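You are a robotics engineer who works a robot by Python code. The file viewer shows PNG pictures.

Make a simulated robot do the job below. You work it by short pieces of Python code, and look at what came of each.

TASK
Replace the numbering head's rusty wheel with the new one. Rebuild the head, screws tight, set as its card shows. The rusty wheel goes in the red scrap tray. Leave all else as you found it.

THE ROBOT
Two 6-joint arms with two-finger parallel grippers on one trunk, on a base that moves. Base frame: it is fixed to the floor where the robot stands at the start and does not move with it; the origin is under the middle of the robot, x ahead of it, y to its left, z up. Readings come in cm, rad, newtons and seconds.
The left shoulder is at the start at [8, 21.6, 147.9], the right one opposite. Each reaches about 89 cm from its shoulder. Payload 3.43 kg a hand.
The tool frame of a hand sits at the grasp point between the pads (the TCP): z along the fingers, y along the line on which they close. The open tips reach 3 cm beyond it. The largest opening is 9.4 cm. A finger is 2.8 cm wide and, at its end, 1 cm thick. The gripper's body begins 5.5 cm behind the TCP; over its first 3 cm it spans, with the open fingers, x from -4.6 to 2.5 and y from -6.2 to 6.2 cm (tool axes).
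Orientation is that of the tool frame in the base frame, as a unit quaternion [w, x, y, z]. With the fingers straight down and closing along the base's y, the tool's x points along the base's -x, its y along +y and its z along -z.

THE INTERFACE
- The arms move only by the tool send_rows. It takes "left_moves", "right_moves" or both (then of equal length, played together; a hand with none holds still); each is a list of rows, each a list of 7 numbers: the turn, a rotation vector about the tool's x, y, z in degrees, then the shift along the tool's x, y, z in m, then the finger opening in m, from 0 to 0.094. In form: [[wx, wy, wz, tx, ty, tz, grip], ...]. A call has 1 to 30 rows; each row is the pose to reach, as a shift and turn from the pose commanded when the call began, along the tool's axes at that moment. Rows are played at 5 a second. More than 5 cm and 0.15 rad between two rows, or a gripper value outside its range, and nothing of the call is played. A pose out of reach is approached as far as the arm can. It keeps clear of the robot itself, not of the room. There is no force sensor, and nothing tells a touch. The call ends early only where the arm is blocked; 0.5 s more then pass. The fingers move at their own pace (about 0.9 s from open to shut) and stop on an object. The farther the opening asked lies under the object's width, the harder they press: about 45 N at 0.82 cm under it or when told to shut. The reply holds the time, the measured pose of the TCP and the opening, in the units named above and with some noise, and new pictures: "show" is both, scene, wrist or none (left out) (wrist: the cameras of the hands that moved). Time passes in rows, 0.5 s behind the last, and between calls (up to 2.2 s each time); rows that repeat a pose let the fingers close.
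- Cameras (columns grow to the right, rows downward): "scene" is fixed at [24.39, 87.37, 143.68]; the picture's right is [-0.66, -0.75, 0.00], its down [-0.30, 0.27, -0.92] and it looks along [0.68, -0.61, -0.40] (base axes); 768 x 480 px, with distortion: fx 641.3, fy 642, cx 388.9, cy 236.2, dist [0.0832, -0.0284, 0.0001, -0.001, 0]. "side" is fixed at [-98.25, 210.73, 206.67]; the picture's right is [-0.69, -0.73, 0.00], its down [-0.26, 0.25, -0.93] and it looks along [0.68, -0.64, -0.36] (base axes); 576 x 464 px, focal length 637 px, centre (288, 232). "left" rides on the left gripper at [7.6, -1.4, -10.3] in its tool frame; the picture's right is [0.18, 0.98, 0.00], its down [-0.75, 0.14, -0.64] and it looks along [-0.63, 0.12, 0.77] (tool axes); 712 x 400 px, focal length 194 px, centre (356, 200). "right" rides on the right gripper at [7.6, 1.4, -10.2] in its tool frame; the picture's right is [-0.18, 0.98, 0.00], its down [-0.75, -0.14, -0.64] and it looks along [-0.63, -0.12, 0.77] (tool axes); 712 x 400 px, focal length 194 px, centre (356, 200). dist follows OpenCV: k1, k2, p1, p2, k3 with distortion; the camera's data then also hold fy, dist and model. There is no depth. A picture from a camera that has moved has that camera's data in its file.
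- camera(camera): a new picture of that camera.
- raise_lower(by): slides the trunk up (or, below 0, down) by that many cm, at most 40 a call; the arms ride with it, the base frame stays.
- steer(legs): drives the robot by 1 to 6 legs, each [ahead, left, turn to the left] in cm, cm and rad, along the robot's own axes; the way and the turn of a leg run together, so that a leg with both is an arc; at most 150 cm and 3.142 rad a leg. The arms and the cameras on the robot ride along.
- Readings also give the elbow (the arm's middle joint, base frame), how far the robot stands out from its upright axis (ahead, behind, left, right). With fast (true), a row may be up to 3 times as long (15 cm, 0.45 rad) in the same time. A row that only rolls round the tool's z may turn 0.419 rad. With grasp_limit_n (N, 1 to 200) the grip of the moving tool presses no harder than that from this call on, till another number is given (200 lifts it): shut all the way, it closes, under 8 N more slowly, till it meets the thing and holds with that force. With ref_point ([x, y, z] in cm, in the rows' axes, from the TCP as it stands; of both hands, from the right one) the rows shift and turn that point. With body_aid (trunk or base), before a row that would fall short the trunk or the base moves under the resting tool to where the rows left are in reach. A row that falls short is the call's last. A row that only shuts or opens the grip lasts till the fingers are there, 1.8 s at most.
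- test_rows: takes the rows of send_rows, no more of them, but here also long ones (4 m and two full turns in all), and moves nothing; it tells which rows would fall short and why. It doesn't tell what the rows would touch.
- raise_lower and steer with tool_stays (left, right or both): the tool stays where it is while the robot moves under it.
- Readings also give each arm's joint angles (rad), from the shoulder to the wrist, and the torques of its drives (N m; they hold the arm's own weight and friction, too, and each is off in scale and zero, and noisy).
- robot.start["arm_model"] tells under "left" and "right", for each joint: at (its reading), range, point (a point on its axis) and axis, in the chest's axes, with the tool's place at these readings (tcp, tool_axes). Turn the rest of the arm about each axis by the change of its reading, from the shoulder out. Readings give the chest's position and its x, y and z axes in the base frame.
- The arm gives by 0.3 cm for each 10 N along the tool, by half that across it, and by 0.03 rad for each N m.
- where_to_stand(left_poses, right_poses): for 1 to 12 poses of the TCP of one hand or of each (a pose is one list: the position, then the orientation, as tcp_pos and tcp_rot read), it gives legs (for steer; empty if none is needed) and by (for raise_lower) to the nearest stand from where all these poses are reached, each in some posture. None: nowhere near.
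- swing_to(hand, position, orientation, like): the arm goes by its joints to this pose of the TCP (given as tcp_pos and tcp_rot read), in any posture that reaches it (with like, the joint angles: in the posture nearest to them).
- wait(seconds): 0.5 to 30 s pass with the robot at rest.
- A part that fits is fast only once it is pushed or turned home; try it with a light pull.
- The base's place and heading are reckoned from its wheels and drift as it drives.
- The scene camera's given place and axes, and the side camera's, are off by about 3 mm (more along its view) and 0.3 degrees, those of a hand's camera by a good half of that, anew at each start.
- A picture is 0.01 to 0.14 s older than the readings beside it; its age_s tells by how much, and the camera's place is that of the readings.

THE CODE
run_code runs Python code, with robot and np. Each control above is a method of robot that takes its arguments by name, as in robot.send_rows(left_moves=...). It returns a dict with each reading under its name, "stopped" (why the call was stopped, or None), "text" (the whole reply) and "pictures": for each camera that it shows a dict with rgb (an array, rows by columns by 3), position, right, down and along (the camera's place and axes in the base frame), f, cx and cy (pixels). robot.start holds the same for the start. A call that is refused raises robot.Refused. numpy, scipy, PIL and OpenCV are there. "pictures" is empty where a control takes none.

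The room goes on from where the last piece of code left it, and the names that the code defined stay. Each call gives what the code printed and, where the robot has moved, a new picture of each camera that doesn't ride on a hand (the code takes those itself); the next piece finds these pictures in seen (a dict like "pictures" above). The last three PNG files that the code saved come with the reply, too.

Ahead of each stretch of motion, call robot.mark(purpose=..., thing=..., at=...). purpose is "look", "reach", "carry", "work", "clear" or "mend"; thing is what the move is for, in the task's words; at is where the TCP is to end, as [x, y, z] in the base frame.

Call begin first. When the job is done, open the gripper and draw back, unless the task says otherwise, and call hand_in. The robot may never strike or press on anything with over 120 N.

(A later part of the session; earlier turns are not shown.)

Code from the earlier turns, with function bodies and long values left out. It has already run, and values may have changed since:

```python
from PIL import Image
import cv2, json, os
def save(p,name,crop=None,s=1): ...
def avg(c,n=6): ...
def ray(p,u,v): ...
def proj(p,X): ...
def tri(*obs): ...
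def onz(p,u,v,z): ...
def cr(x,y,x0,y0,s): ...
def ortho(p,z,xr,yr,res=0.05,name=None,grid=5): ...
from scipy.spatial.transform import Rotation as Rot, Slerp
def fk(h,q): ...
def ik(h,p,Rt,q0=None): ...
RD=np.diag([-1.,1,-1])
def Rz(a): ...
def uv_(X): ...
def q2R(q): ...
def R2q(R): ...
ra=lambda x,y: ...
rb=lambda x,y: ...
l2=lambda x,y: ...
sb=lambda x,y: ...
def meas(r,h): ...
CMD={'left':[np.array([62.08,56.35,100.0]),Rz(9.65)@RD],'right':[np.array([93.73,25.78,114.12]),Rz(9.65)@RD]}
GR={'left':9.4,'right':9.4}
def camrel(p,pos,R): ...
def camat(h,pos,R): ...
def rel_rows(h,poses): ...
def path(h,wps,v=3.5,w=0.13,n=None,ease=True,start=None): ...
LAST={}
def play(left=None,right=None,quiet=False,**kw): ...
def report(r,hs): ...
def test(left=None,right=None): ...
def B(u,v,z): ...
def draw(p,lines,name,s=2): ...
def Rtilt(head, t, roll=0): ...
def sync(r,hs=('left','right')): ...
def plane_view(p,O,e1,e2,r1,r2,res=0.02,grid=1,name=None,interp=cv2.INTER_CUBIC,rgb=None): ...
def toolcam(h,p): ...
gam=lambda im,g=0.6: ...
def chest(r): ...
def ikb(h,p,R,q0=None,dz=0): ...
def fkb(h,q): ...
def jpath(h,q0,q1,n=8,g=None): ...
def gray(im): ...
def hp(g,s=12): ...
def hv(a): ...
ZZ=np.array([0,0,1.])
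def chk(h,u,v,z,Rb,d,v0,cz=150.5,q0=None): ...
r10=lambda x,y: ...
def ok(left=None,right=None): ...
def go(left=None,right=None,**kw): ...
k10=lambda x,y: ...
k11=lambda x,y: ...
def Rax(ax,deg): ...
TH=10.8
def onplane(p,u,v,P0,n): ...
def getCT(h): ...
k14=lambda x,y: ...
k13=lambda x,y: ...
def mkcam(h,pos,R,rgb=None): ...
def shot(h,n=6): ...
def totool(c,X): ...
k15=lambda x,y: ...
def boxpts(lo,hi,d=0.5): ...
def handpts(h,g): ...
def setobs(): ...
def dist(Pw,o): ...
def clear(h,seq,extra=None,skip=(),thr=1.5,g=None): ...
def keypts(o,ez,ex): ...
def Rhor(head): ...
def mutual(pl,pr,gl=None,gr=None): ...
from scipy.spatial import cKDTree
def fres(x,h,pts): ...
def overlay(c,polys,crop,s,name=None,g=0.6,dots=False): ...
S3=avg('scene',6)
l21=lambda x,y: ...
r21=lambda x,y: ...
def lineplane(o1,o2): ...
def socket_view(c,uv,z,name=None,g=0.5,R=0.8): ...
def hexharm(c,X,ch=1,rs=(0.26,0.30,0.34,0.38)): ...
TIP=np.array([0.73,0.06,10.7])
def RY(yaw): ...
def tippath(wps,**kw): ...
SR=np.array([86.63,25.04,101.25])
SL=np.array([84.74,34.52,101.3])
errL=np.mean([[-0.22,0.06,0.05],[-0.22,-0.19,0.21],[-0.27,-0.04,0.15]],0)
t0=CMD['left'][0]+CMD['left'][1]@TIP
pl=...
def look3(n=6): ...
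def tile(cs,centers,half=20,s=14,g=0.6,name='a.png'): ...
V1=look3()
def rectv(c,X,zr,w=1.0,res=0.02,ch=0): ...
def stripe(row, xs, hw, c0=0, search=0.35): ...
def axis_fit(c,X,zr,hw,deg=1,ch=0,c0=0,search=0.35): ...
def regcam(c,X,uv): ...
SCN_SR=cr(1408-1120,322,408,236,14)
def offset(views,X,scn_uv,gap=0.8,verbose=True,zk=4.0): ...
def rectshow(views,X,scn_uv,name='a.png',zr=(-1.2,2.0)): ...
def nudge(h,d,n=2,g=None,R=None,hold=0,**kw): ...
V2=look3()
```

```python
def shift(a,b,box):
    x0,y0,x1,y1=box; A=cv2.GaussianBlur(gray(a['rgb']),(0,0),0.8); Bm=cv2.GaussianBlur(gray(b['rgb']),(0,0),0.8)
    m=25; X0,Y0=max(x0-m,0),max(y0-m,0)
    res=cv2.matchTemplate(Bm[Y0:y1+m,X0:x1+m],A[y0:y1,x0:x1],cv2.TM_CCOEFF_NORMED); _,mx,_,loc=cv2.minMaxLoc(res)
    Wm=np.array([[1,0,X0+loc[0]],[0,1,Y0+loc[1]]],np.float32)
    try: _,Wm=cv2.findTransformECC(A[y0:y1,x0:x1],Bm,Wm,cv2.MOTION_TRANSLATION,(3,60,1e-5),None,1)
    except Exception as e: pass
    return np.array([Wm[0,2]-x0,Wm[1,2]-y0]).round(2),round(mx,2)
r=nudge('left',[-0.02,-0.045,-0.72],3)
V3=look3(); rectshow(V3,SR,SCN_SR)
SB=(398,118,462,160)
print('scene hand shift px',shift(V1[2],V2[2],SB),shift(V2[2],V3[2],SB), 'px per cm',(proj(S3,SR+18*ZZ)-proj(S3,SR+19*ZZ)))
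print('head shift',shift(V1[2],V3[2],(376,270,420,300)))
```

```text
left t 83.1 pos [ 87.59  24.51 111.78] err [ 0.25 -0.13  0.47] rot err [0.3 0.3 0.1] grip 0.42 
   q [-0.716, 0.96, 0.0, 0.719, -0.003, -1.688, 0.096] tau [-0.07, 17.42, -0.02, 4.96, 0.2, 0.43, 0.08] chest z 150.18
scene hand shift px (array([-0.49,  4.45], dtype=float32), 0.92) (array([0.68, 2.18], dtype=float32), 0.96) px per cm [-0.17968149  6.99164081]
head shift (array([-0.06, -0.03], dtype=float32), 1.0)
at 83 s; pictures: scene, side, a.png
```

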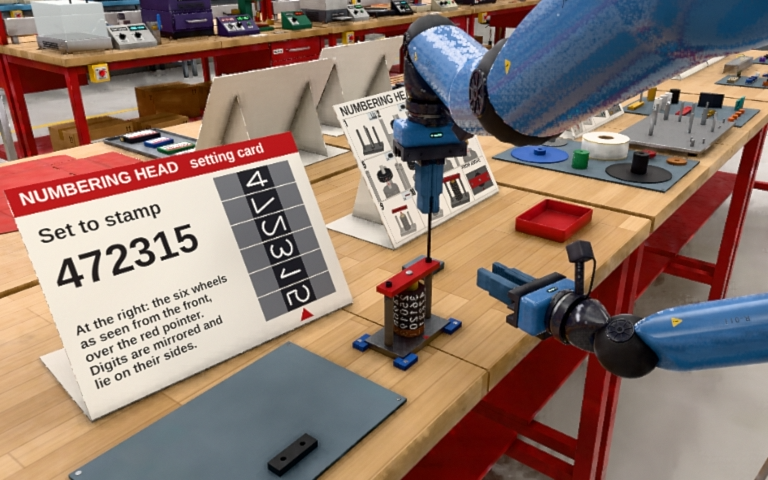

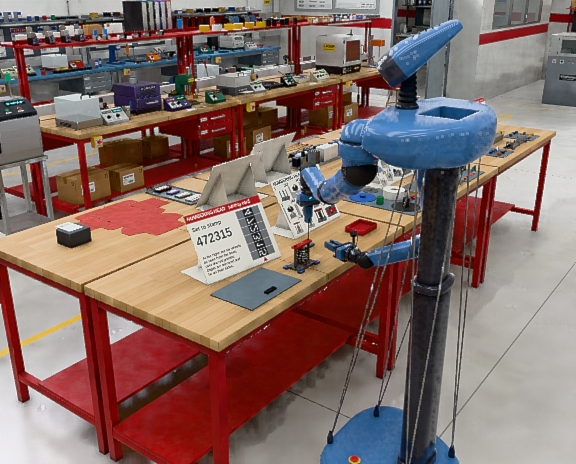

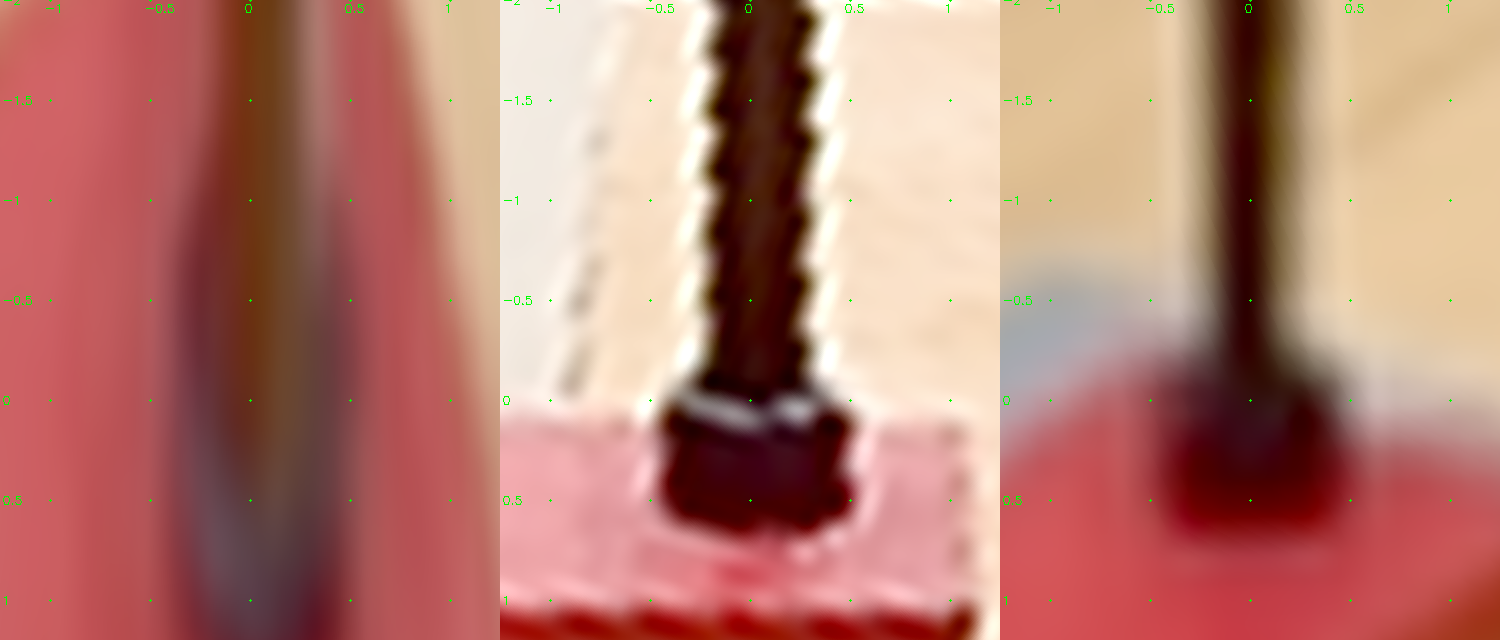

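```python
def turn_key(deg,step=4,dz=0,quiet=False,**kw):
    p,R=CMD['left']; t=p+R@TIP; n=max(1,int(np.ceil(abs(deg)/step))); seq=[]
    for s in np.linspace(0,1,n+1)[1:]:
        R_=Rz(deg*s)@R; seq.append((t+dz*s*ZZ-R_@TIP,R_,GR['left']))
    r=go(left=seq,quiet=True,**kw)
    pm,Rm=meas(r,'left'); e=np.degrees(Rot.from_matrix(Rm@CMD['left'][1].T).as_rotvec())
    print('yaw %.0f tip %s (cmd %s) rot err %s grip %.2f tau %s'%(yawof(CMD['left'][1]),(pm+Rm@TIP).round(2),(CMD['left'][0]+CMD['left'][1]@TIP).round(2),e.round(1),r['left_gripper_width'],r['left_joint torques']))
    return r
def yawof(R): return (np.degrees(np.arctan2(-R[1,0],-R[0,0]))-TH+180)%360-180
r=turn_key(32)
V4=look3(); rectshow(V4,SR,SCN_SR,zr=(-1.2,2.0))
```

```text
yaw -3 tip [ 86.75  25.13 100.78] (cmd [ 86.7   24.99 100.61]) rot err [ 0.2  0.  -0.2] grip 0.42 tau [0.18, 19.14, -0.29, 6.39, 0.2, 0.0, 0.02]
at 85 s; pictures: scene, side, a.png
```

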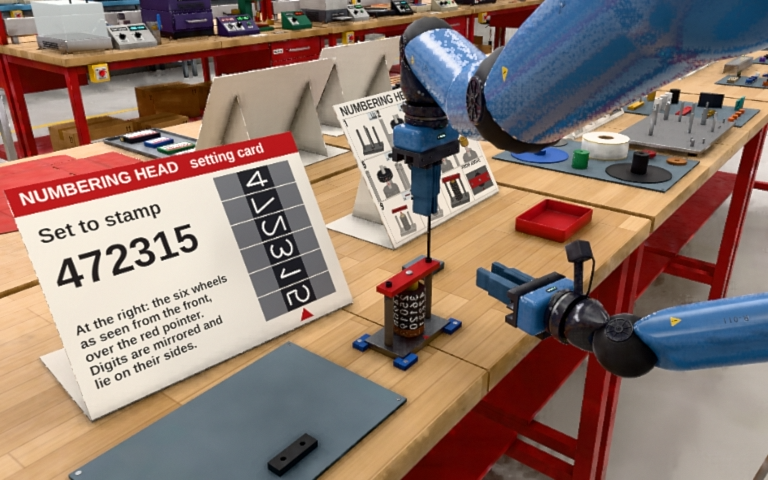

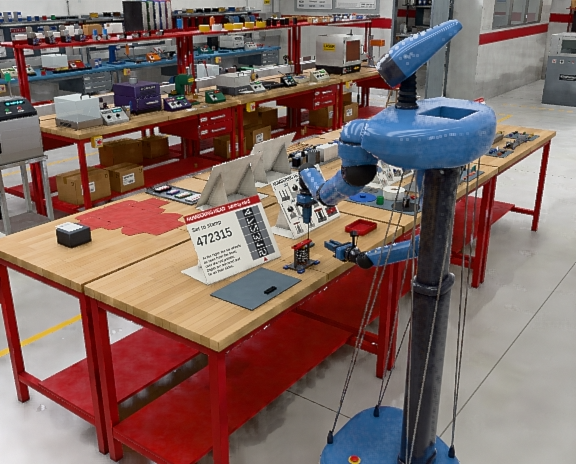

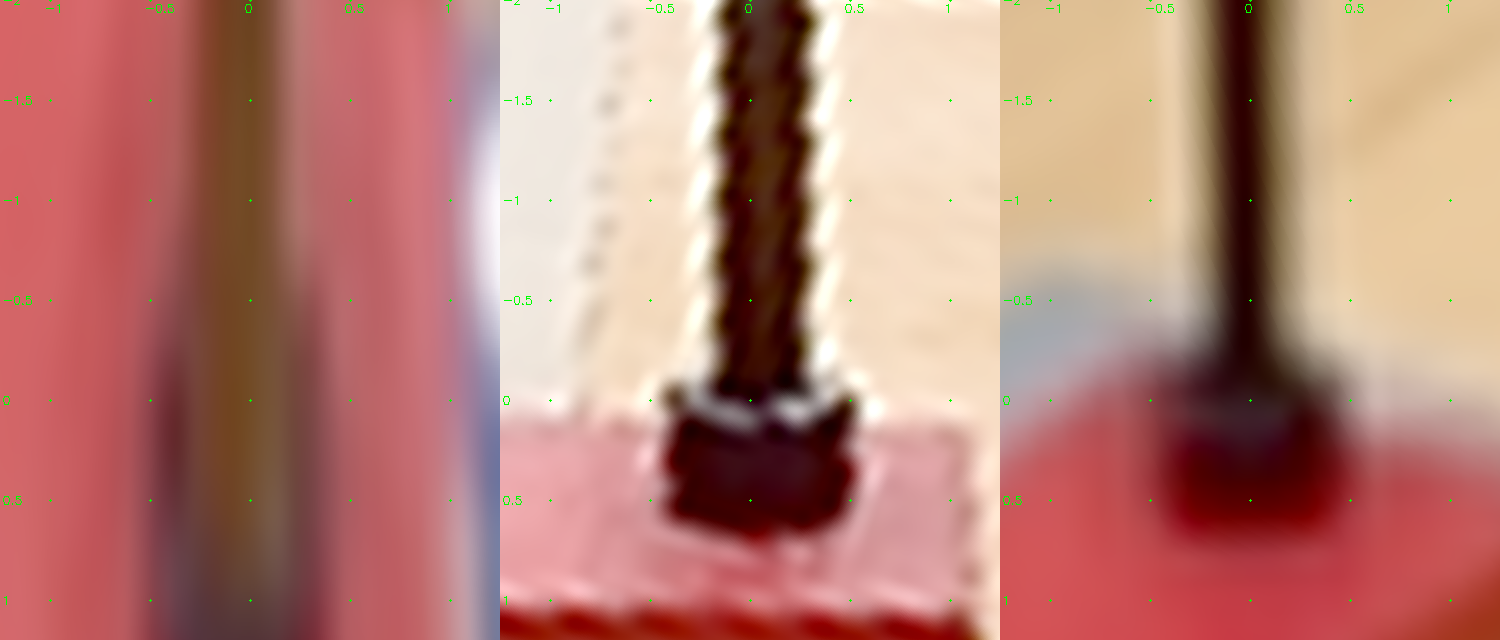

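```python
log=[]
for i in range(6):
    r=turn_key(5,5,dz=-0.04 if i==0 else 0); log.append(r['left_joint torques'][6])
    if r['left_gripper_width']>0.6: break
V5=look3(4); rectshow(V5,SR,SCN_SR)
print('head shift',shift(V1[2],V5[2],(376,270,420,300)),shift(V1[2],V5[2],(350,315,465,372)))
```

```text
yaw 2 tip [ 86.74  25.14 100.78] (cmd [ 86.7   24.99 100.57]) rot err [ 0.3  0.  -0.5] grip 0.42 tau [-0.43, 18.39, -0.22, 5.63, 0.15, 0.17, 0.07]
yaw 7 tip [ 86.85  25.2  100.81] (cmd [ 86.7   24.99 100.57]) rot err [ 0.4 -0.2 -0.3] grip 0.42 tau [-0.82, 18.92, -0.26, 6.72, 0.39, 0.01, 0.12]
yaw 12 tip [ 86.84  25.16 100.87] (cmd [ 86.7   24.99 100.57]) rot err [ 0.2  0.3 -0.3] grip 0.42 tau [-0.66, 19.78, -0.1, 7.03, 0.59, 0.4, 0.12]
yaw 17 tip [ 86.88  25.17 100.88] (cmd [ 86.7   24.99 100.57]) rot err [ 0.6 -0.1 -0. ] grip 0.42 tau [-1.43, 19.89, -0.05, 6.5, 0.5, 0.52, 0.09]
yaw 22 tip [ 86.77  25.19 100.93] (cmd [ 86.7   24.99 100.57]) rot err [ 0.4 -0.  -0.3] grip 0.42 tau [-1.36, 19.84, -0.19, 7.12, 0.89, 0.72, 0.11]
yaw 27 tip [ 86.79  25.2  100.93] (cmd [ 86.7   24.99 100.57]) rot err [0.6 0.1 0. ] grip 0.42 tau [-2.56, 19.4, -0.17, 6.16, 0.97, 0.26, 0.09]
head shift (array([-0.01, -0.05], dtype=float32), 1.0) (array([-0.07,  0.01], dtype=float32), 1.0)
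at 88 s; pictures: scene, side, a.png
```

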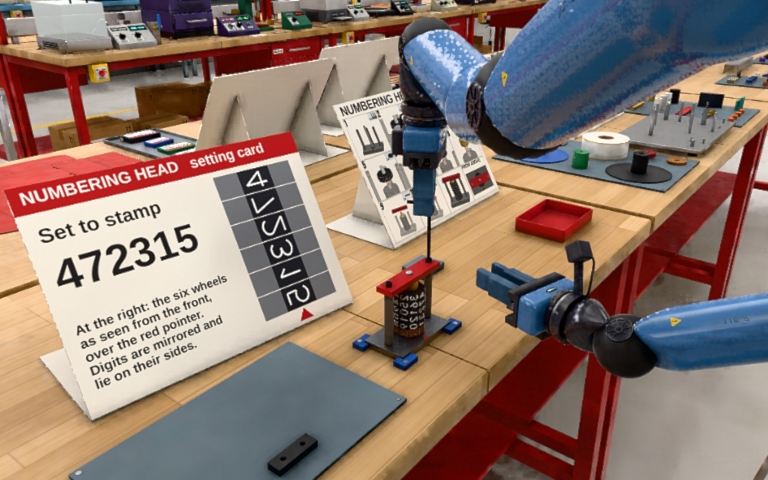

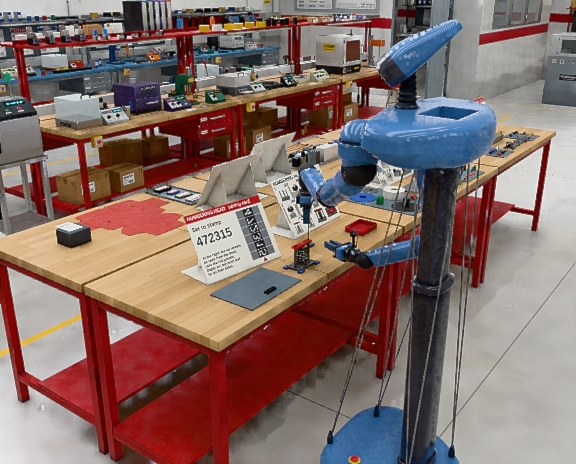

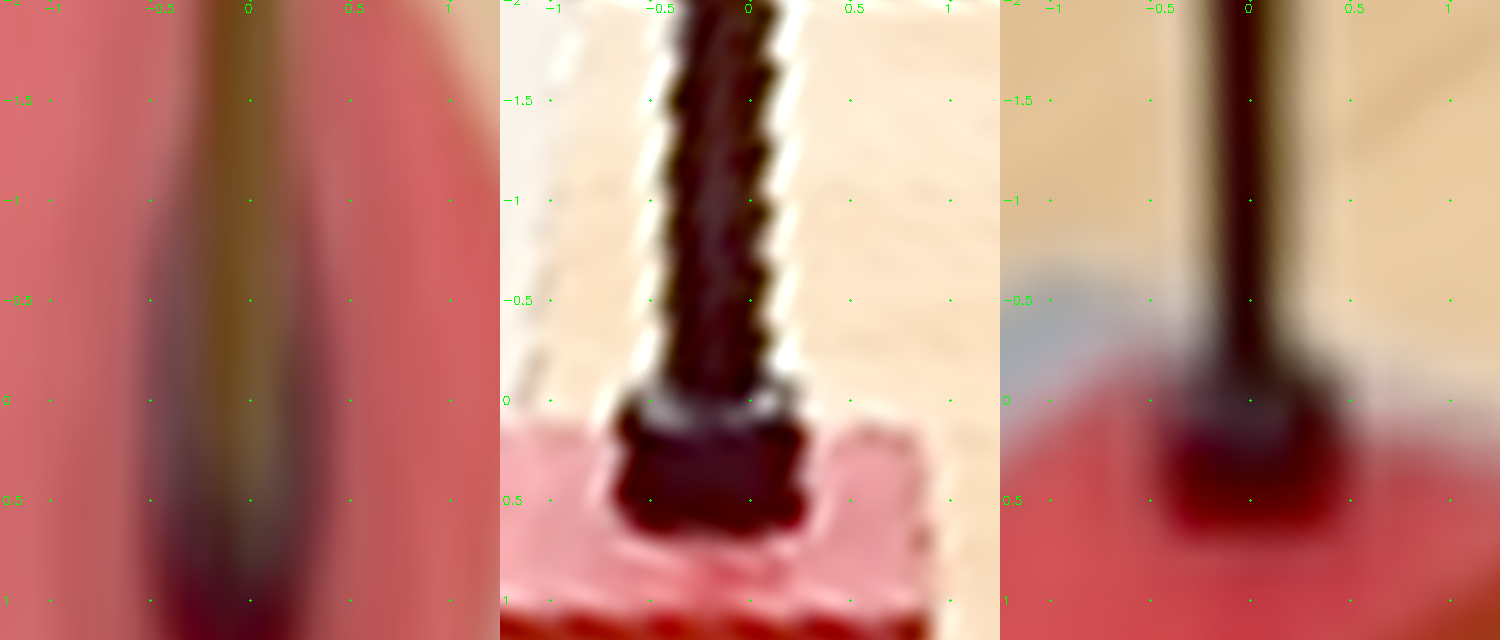

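```python
p,R=CMD['left']; t=p+R@TIP
TIPn=np.array([0.82,0.12,10.7]); t=t+np.array([0.07,0.15,0])+R@(TIPn-TIP); TIP=TIPn
seq=[]
for i,a_ in enumerate(np.linspace(0,88,12)[1:]):
    R_=Rz(a_)@R; seq.append((t-R_@TIP,R_,0))
r=go(left=seq)
pm,Rm=meas(r,'left'); print(pm+Rm@TIP,t)
V6=look3(4); rectshow(V6,SR,SCN_SR)
Image.fromarray(np.hstack([gam(v[2]['rgb'],0.7)[185:285,405:455] for v in (V2,V3,V4,V5,V6)])).resize((250*6,600),Image.BICUBIC).save('b.png')
```

```text
left t 90.9 pos [ 86.36  25.82 111.58] err [ 0.08 -0.05  0.31] rot err [0.2 0.8 0.2] grip 0.42 
   q [-0.705, 0.876, 0.0, 0.88, 0.003, -1.768, 2.709] tau [0.51, 20.42, 0.0, 7.31, 0.01, 1.1, 0.02] chest z 150.07
[ 86.5919358   25.11594648 100.87358536] [ 86.66211163  25.13724767 100.57      ]
at 91 s; pictures: scene, side, a.png, b.png
```

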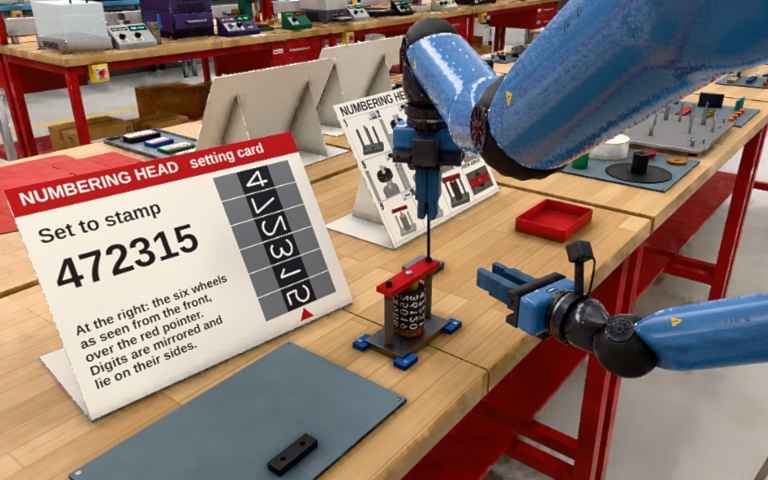

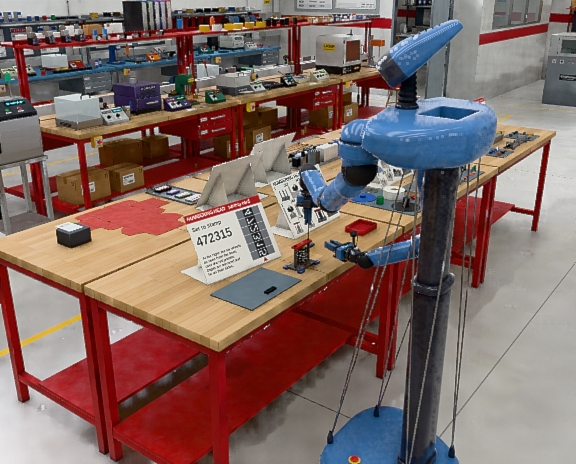

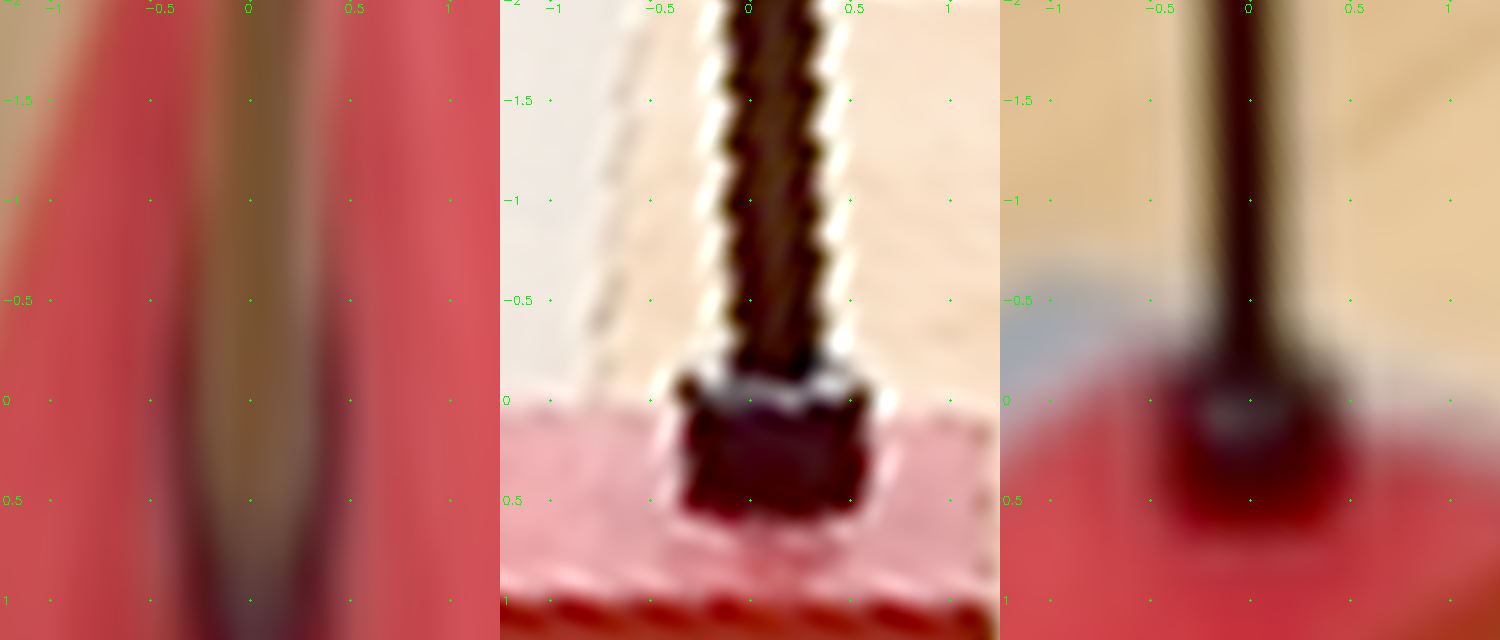

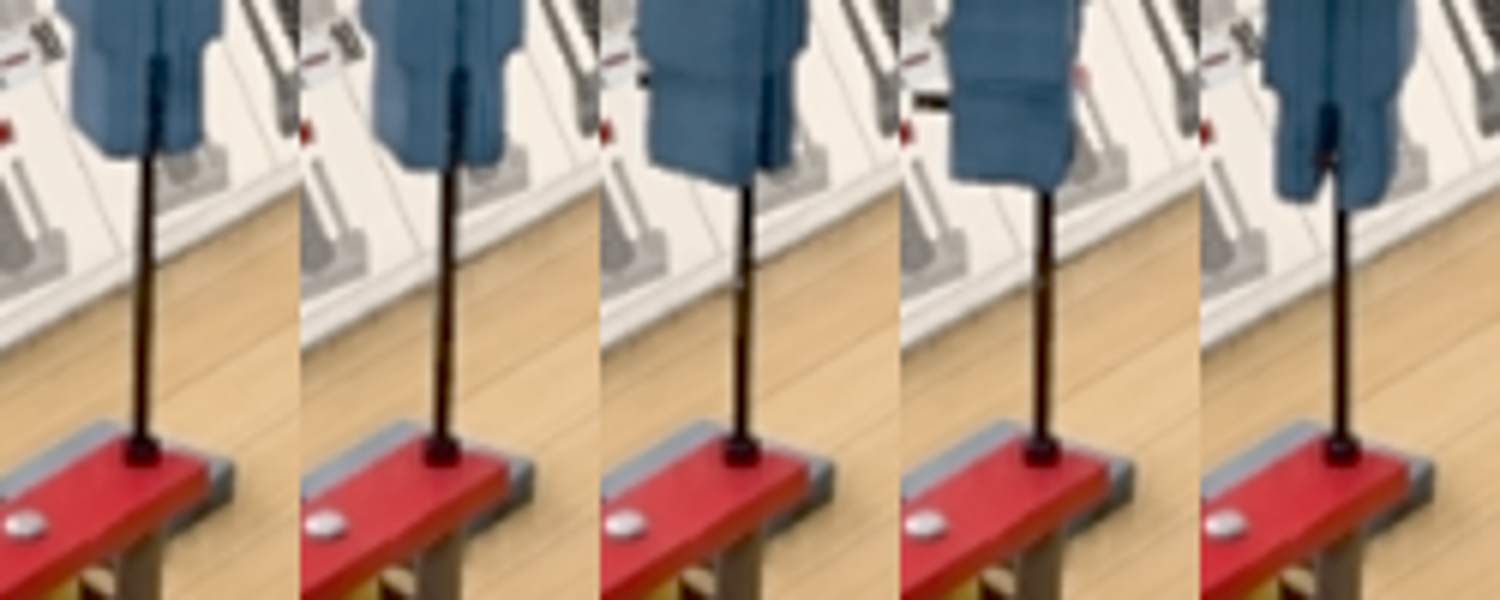

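```python
t=CMD['left'][0]+CMD['left'][1]@TIP
offL=np.array([0.0,0.08,-0.1])
pl=tippath([(t+1.3*ZZ,RY(115)),(0.5*(t+SL)*[1,1,0]+102.5*ZZ,RY(45)),(SL+offL+0.9*ZZ,RY(-25)),(SL+offL+0.55*ZZ,RY(-35))],v=1.6,w=0.14)
print(len(pl)); clear('left',pl,np.array([TIP-[0,0,t] for t in np.linspace(0,8,10)]),thr=2,skip=('plate',))
robot.mark(purpose="carry",thing="hex key to the left screw",at=[float(x) for x in pl[-1][0].round(1)])
r=go(left=pl)
SCN_SL=cr(376,301,335,240,7)
V7=look3(); d=offset(V7,SL,SCN_SL,gap=0.6); rectshow(V7,SL,SCN_SL)
```

```text
22
clearance left {('load', 'postL'): (1.75, 21), ('load', 'postR'): (1.24, 0), ('load', 'shaft'): (1.3, 10)}
left t 95.7 pos [ 85.49  33.89 112.51] err [ 0.05 -0.26  0.06] rot err [0.  0.2 0.1] grip 0.42 
   q [-0.588, 0.717, 0.0, 1.215, 0.002, -1.936, -0.028] tau [-0.12, 19.26, -0.21, 7.01, -0.08, -0.05, 0.06] chest z 150.04
L key 0.216 slope 0.8 deg w 0.48 n 49 | screw -0.001 w 0.86 n 11 | off 0.217 along [-0.2  -0.98]
R key 0.031 slope 1.2 deg w 0.45 n 75 | screw -0.079 w 0.94 n 6 | off 0.110 along [ 0.6 -0.8]
S key 0.226 slope -0.1 deg w 0.49 n 75 | screw 0.023 w 0.86 n 6 | off 0.203 along [-0.66 -0.75]
key - screw [-0.082 -0.201] resid [-0.003  0.002  0.002]
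at 96 s; pictures: scene, side, a.png
```

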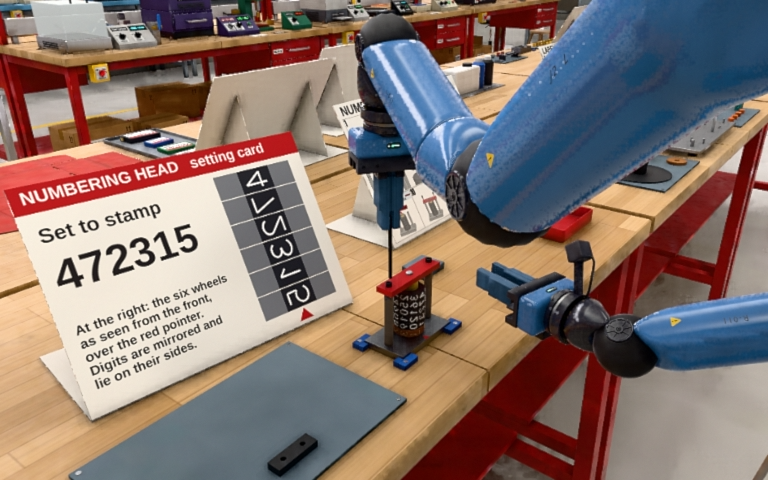

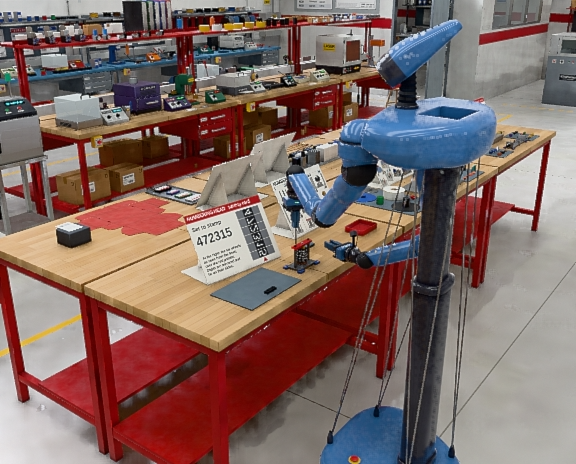

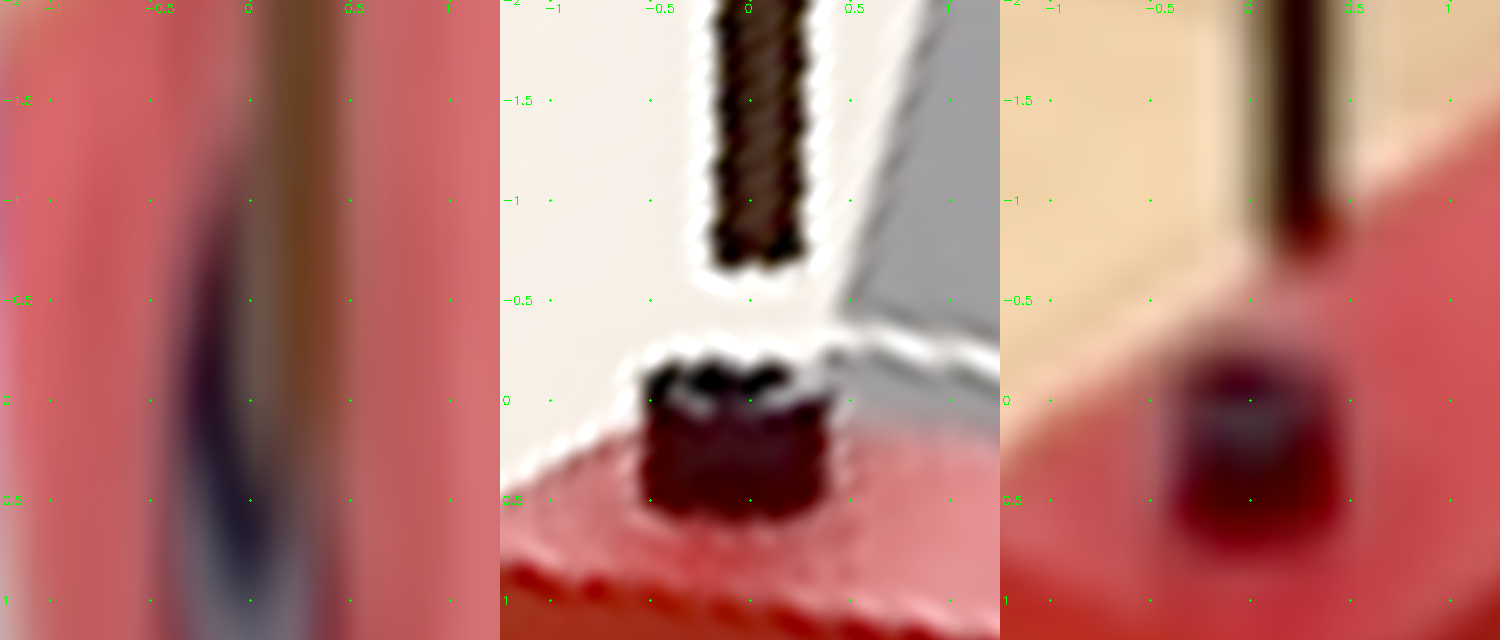

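```python
robot.mark(purpose="work",thing="left screw",at=[float(x) for x in (CMD['left'][0]+[0.08,0.2,-1.0]).round(1)])
p,R=CMD['left']
r=go(left=[(p+np.array([0.08*a,0.2*a,-z]),R,0) for a,z in ((0.7,0.15),(1,0.35),(1,0.6),(1,0.85),(1,1.03))])
V8=look3(4); rectshow(V8,SL,SCN_SL)
print(shift(V7[2],V8[2],(352,135,415,175)))
d=offset((None,)+V8[1:],SL,SCN_SL,gap=0.0)
```

```text
left t 96.8 pos [ 85.63  34.26 111.68] err [ 0.11 -0.09  0.26] rot err [0.  0.  0.3] grip 0.42 
   q [-0.583, 0.71, 0.0, 1.204, 0.002, -1.913, -0.033] tau [0.71, 15.72, -0.2, 5.68, 0.07, -0.25, 0.0] chest z 150.05
(array([-1.01,  5.66], dtype=float32), 0.96)
R key -0.080 slope 1.5 deg w 0.46 n 75 | screw -0.057 w 0.94 n 6 | off -0.023 along [ 0.6 -0.8]
S key 0.021 slope -0.3 deg w 0.51 n 75 | screw 0.022 w 0.86 n 6 | off -0.001 along [-0.66 -0.75]
key - screw [-0.017  0.016] resid [ 0. -0.]
at 97 s; pictures: scene, side, a.png
```

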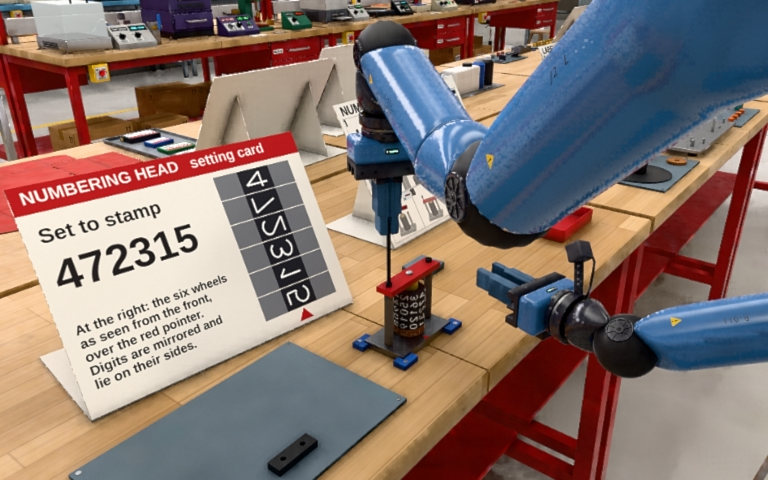

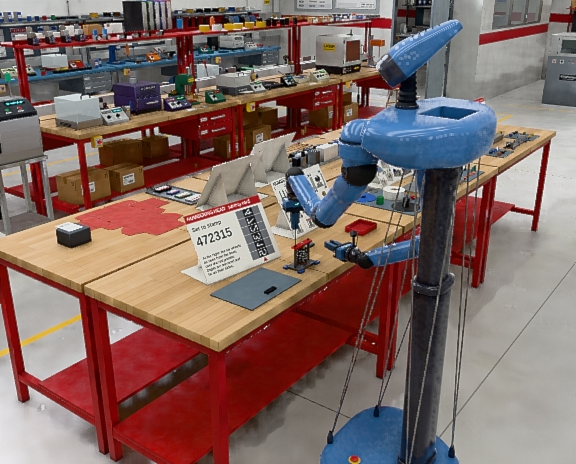

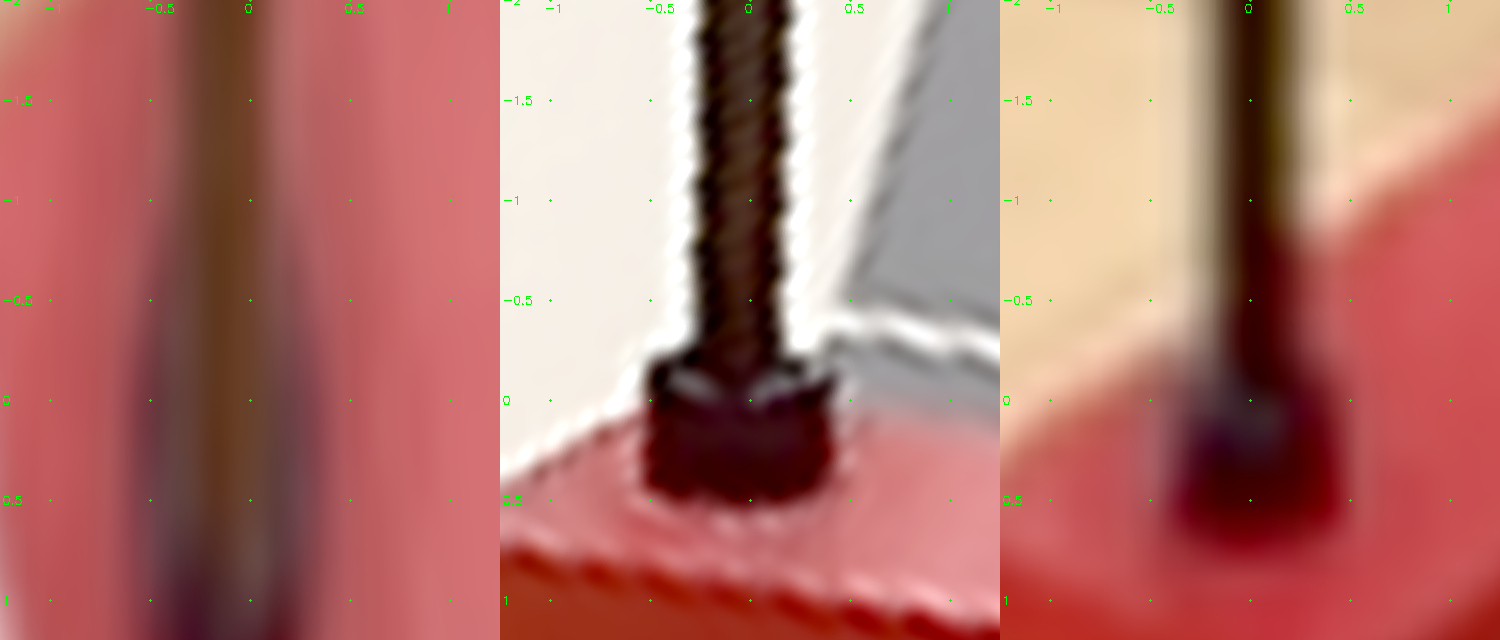

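```python
for i in range(9):
    r=turn_key(5,5)
    if r['left_gripper_width']>0.6: break
```

```text
yaw -30 tip [ 84.9   34.76 101.22] (cmd [ 84.82  34.8  100.72]) rot err [-0.2 -0.1 -0. ] grip 0.42 tau [0.84, 15.47, -0.25, 5.91, -0.06, -0.11, 0.05]
yaw -25 tip [ 84.95  34.76 101.05] (cmd [ 84.82  34.8  100.72]) rot err [-0.1 -0.1 -0.3] grip 0.42 tau [-0.64, 15.94, -0.21, 6.11, 0.01, 0.0, 0.09]
yaw -20 tip [ 84.95  34.74 101.04] (cmd [ 84.82  34.8  100.72]) rot err [-0.1  0.  -0.2] grip 0.42 tau [0.12, 16.64, -0.23, 5.5, -0.04, 0.08, 0.05]
yaw -15 tip [ 84.83  34.8  101.1 ] (cmd [ 84.82  34.8  100.72]) rot err [ 0.   0.2 -0.5] grip 0.42 tau [0.42, 16.56, -0.09, 5.54, -0.08, 0.15, 0.04]
yaw -10 tip [ 84.96  34.79 101.  ] (cmd [ 84.82  34.8  100.72]) rot err [ 0.1  0.  -0.1] grip 0.42 tau [-0.13, 16.28, -0.18, 6.15, 0.27, 0.29, 0.07]
yaw -5 tip [ 84.84  34.83 100.96] (cmd [ 84.82  34.8  100.72]) rot err [ 0.4  0.3 -0.3] grip 0.42 tau [-0.68, 18.19, -0.17, 6.56, 0.27, 0.48, 0.05]
yaw 0 tip [ 84.87  34.86 100.68] (cmd [ 84.82  34.8  100.72]) rot err [ 0.2  0.4 -0. ] grip 0.42 tau [-0.89, 19.88, -0.22, 7.27, 0.51, 0.38, 0.08]
yaw 5 tip [ 84.92  34.72 100.87] (cmd [ 84.82  34.8  100.72]) rot err [-0.   0.2 -0.4] grip 0.42 tau [-0.83, 19.66, -0.16, 7.27, 0.23, 0.67, 0.13]
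yaw 10 tip [ 84.92  34.74 100.88] (cmd [ 84.82  34.8  100.72]) rot err [ 0.3  0.5 -0.1] grip 0.42 tau [0.21, 20.47, -0.03, 8.42, 0.19, 0.88, 0.08]
at 102 s; pictures: scene, side
```

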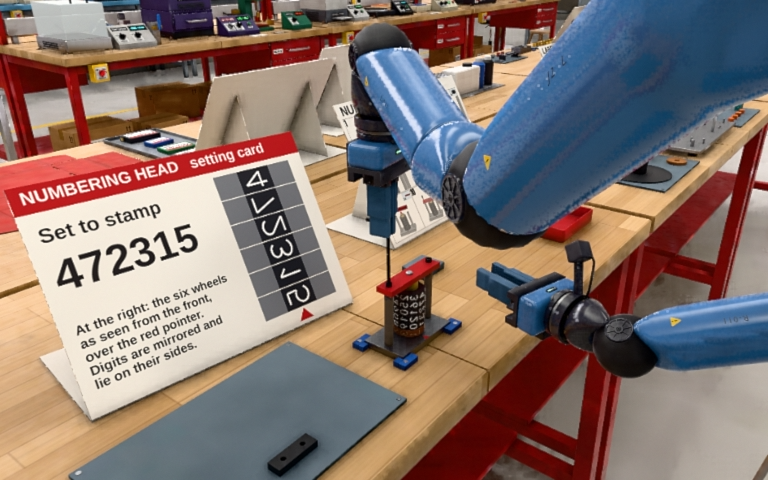

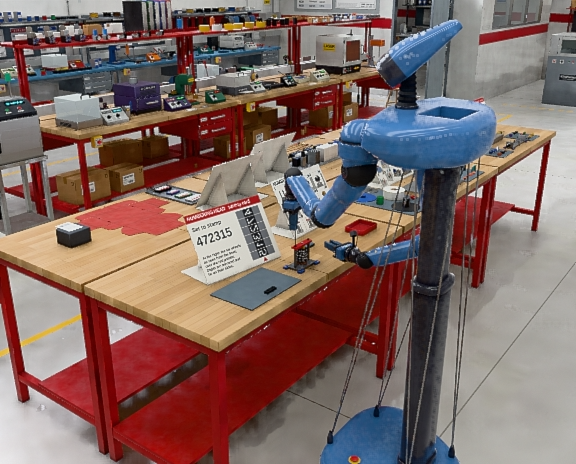

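```python
r=turn_key(8,4,dz=-0.08); r=turn_key(16,8)
if r['left_gripper_width']<0.55: r=turn_key(96,8.2,dz=0.02)
print(r['left_joint angles'])
V9=look3(4); rectshow(V9,SL,SCN_SL)
```

```text
yaw 18 tip [ 84.88  34.76 100.8 ] (cmd [ 84.82  34.8  100.64]) rot err [ 0.2  0.1 -0.3] grip 0.42 tau [0.51, 18.94, -0.01, 7.73, 0.17, 0.61, 0.04]
yaw 34 tip [ 84.91  34.74 100.89] (cmd [ 84.82  34.8  100.64]) rot err [-0.   0.4  0.1] grip 0.42 tau [0.09, 19.09, -0.17, 7.85, 0.22, 0.84, 0.09]
yaw 130 tip [ 84.6   34.61 100.81] (cmd [ 84.82  34.8  100.66]) rot err [ 0.3  0.8 -0.1] grip 0.42 tau [0.46, 18.18, -0.11, 7.55, -0.3, 1.07, 0.1]
[-0.574, 0.665, 0.0, 1.279, 0.0, -1.957, 2.836]
at 106 s; pictures: scene, side, a.png
```

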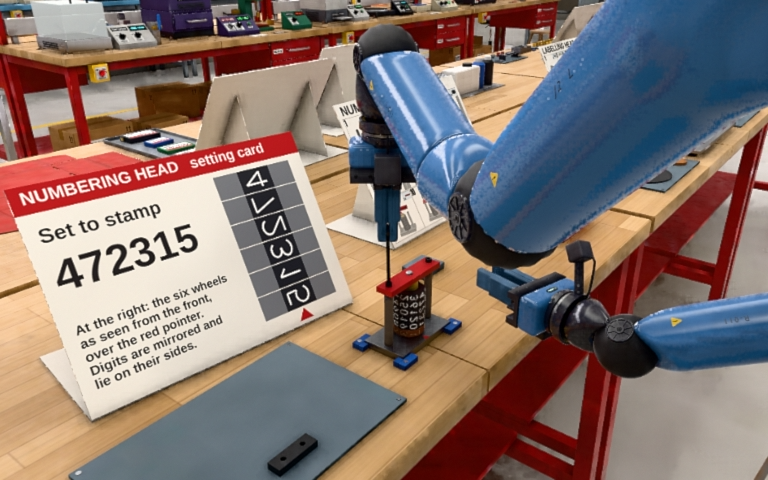

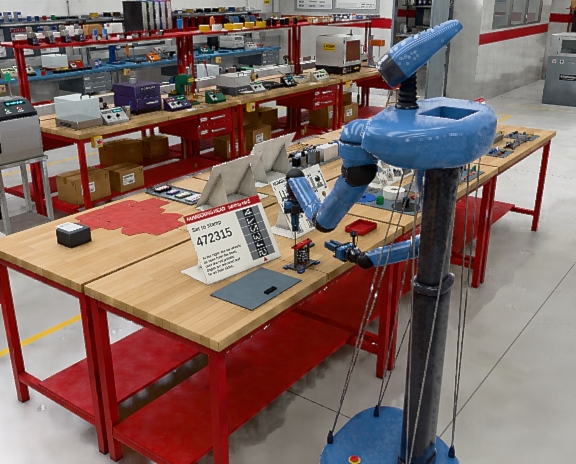

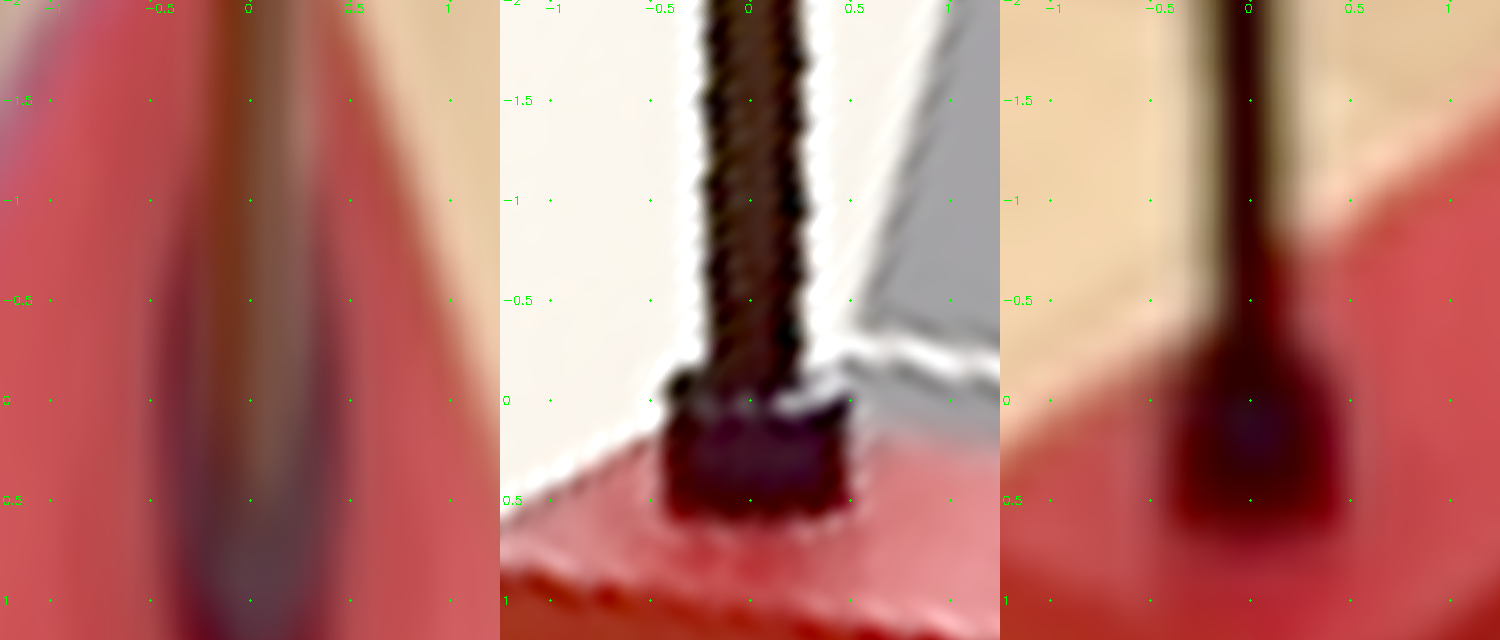

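```python
KEYCMD={'L':(np.array([84.82,34.8,100.66]),130),'R':(np.array([86.66,25.14,100.57]),115)}
def occl(h,q,targets,cam=np.array([24.39,87.37,143.68])+[0.6,0.3,0]):
    p,R,pts=fkb(h,q); chain=[(pts[1],pts[3],7.5),(pts[3],pts[5],6),(pts[5],p,6.5)]; out=[]
    for T in targets:
        s=np.linspace(cam,T,200); m=99
        for a,b_,rad in chain:
            seg=np.linspace(a,b_,30); m=min(m,cKDTree(seg).query(s)[0].min()-rad)
        out.append(round(float(m),1))
    return out,uv_(p)
tg=[B(0,0,101),B(-3,0,91),B(-3,17,91),B(-5,29,92)]
for q1 in (0.36,0.6,0.8,1.0):
    for q2,q4 in ((0.0,1.9),(0.25,1.55)):
        print(q1,q2,occl('left',[q1,q2,0,q4,0,-(q2+q4),1.5],tg))
```

```text
0.36 0.0 ([2.7, -0.8, -5.5, -2.2], array([-15. ,  48.2, 100.2]))
0.36 0.25 ([2.1, -0.4, -5.0, -3.0], array([-6.2, 51.5, 99.1]))
0.6 0.0 ([5.1, 1.6, -2.3, -5.6], array([-18.9,  55.6, 100.2]))
0.6 0.25 ([2.3, 0.2, -1.7, -4.8], array([-11.2,  60.9,  99.1]))
0.8 0.0 ([6.8, 3.6, 0.3, -2.4], array([-23.5,  60.9, 100.2]))
0.8 0.25 ([2.7, 0.8, 0.9, -1.6], array([-17. ,  67.6,  99.1]))
1.0 0.0 ([8.4, 5.4, 2.9, 0.7], array([-29. ,  65.2, 100.2]))
1.0 0.25 ([3.4, 1.7, 3.5, 1.5], array([-24. ,  73.1,  99.1]))
at 106 s; pictures: none, as the robot has not moved
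```

```python
KP=np.array([TIP-[0,0,t] for t in np.linspace(0,8,10)])
p,R=CMD['left']; up=p+1.4*ZZ
qa,e=ikb('left',up,R,LAST['left_joint angles']); print(qa,e)
qb=np.array([0.65,-0.05,0,2.02,0,-1.97,2.6])
wl=[(up,R,None,1.0)]+jpath('left',qa,qb,8)
pl=path('left',wl,v=4.5,w=0.14); print(len(pl),[uv_(w[0]).tolist() for w in wl]); clear('left',pl,KP,thr=3)
# right hand
sync(LAST,['right'])
pre=SR+np.array([0,0,3+2.0])
qr0=np.array(LAST['right_joint angles']); qr1,e=ikb('right',pre,RY(45),[0,0.4,0,1.4,0,-1.8,-0.7]); print(qr1,e)
wr=jpath('right',qr0,qr1,6,1.8)
for w in wr: print(uv_(w[0]))
```

```text
[-0.571  0.665  0.     1.315  0.    -1.981  2.831] 0.0
19 [[-0.3, 5.8, 112.8], [1.4, 14.3, 110.5], [1.6, 22.7, 108.6], [0.2, 30.6, 106.9], [-2.5, 37.8, 105.4], [-6.3, 44.0, 104.2], [-11.0, 49.1, 103.3], [-16.3, 52.9, 102.6], [-21.8, 55.5, 102.3]]
clearance left {('load', 'bench'): (1.9, 15), ('load', 'plate'): (-0.33, 0), ('load', 'postL'): (1.17, 0)}
[-0.048  0.374  0.     1.596  0.    -1.97  -0.729] 0.0
[ -7.9 -12.4 102.1]
[ -6.2 -15.8 101.7]
[ -4.9 -16.3 100.3]
[ -3.3 -13.9  99.7]
[ -1.5  -9.5 101.5]
[ 1.000e-01 -4.800e+00  1.063e+02]
at 106 s; pictures: none, as the robot has not moved
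```

```python
pos=[B(-10.5,-9,102.3),B(-8.5,-10.5,104),B(-6,-10.5,105.3),B(-3.5,-9,106),B(-1.2,-6.6,106.3),pre]
pr=path('right',[(p_,w[1],w[2]) for p_,w in zip(pos,wr)],v=3,w=0.14); print(len(pr))
clear('right',pr,thr=3); mutual(pl,pr)
robot.mark(purpose="reach",thing="right screw",at=[float(x) for x in pre.round(1)])
r=go(pl,pr)
A1=shot('right'); S4=avg('scene',4); save(gam(A1['rgb'],0.6),'a.png',(280,70,440,200),8)
```

```text
20
clearance right {('fing', 'plate'): (1.06, 15), ('fing', 'postR'): (2.77, 16), ('fing', 'shaft'): (2.88, 19)}
hand to hand (14.3, 2)
left t 110.2 pos [ 53.92  80.28 102.23] err [ 0.07  0.04 -0.03] rot err [-0.1 -0.1  0. ] grip 0.42 
   q [0.651, -0.051, 0.0, 2.025, 0.003, -1.972, 2.601] tau [-0.06, 7.37, -0.24, 6.84, -0.08, -0.02, 0.06] chest z 150.14
right t 110.2 pos [ 86.69  25.24 106.25] err [0.06 0.2  0.  ] rot err [-0.1  0.1  0.6] grip 1.88 
   q [-0.049, 0.37, 0.0, 1.604, -0.002, -1.976, -0.737] tau [0.44, 13.69, -0.58, 5.46, -0.12, 0.23, -0.01] chest z 150.14
at 110 s; pictures: scene, side, a.png
```

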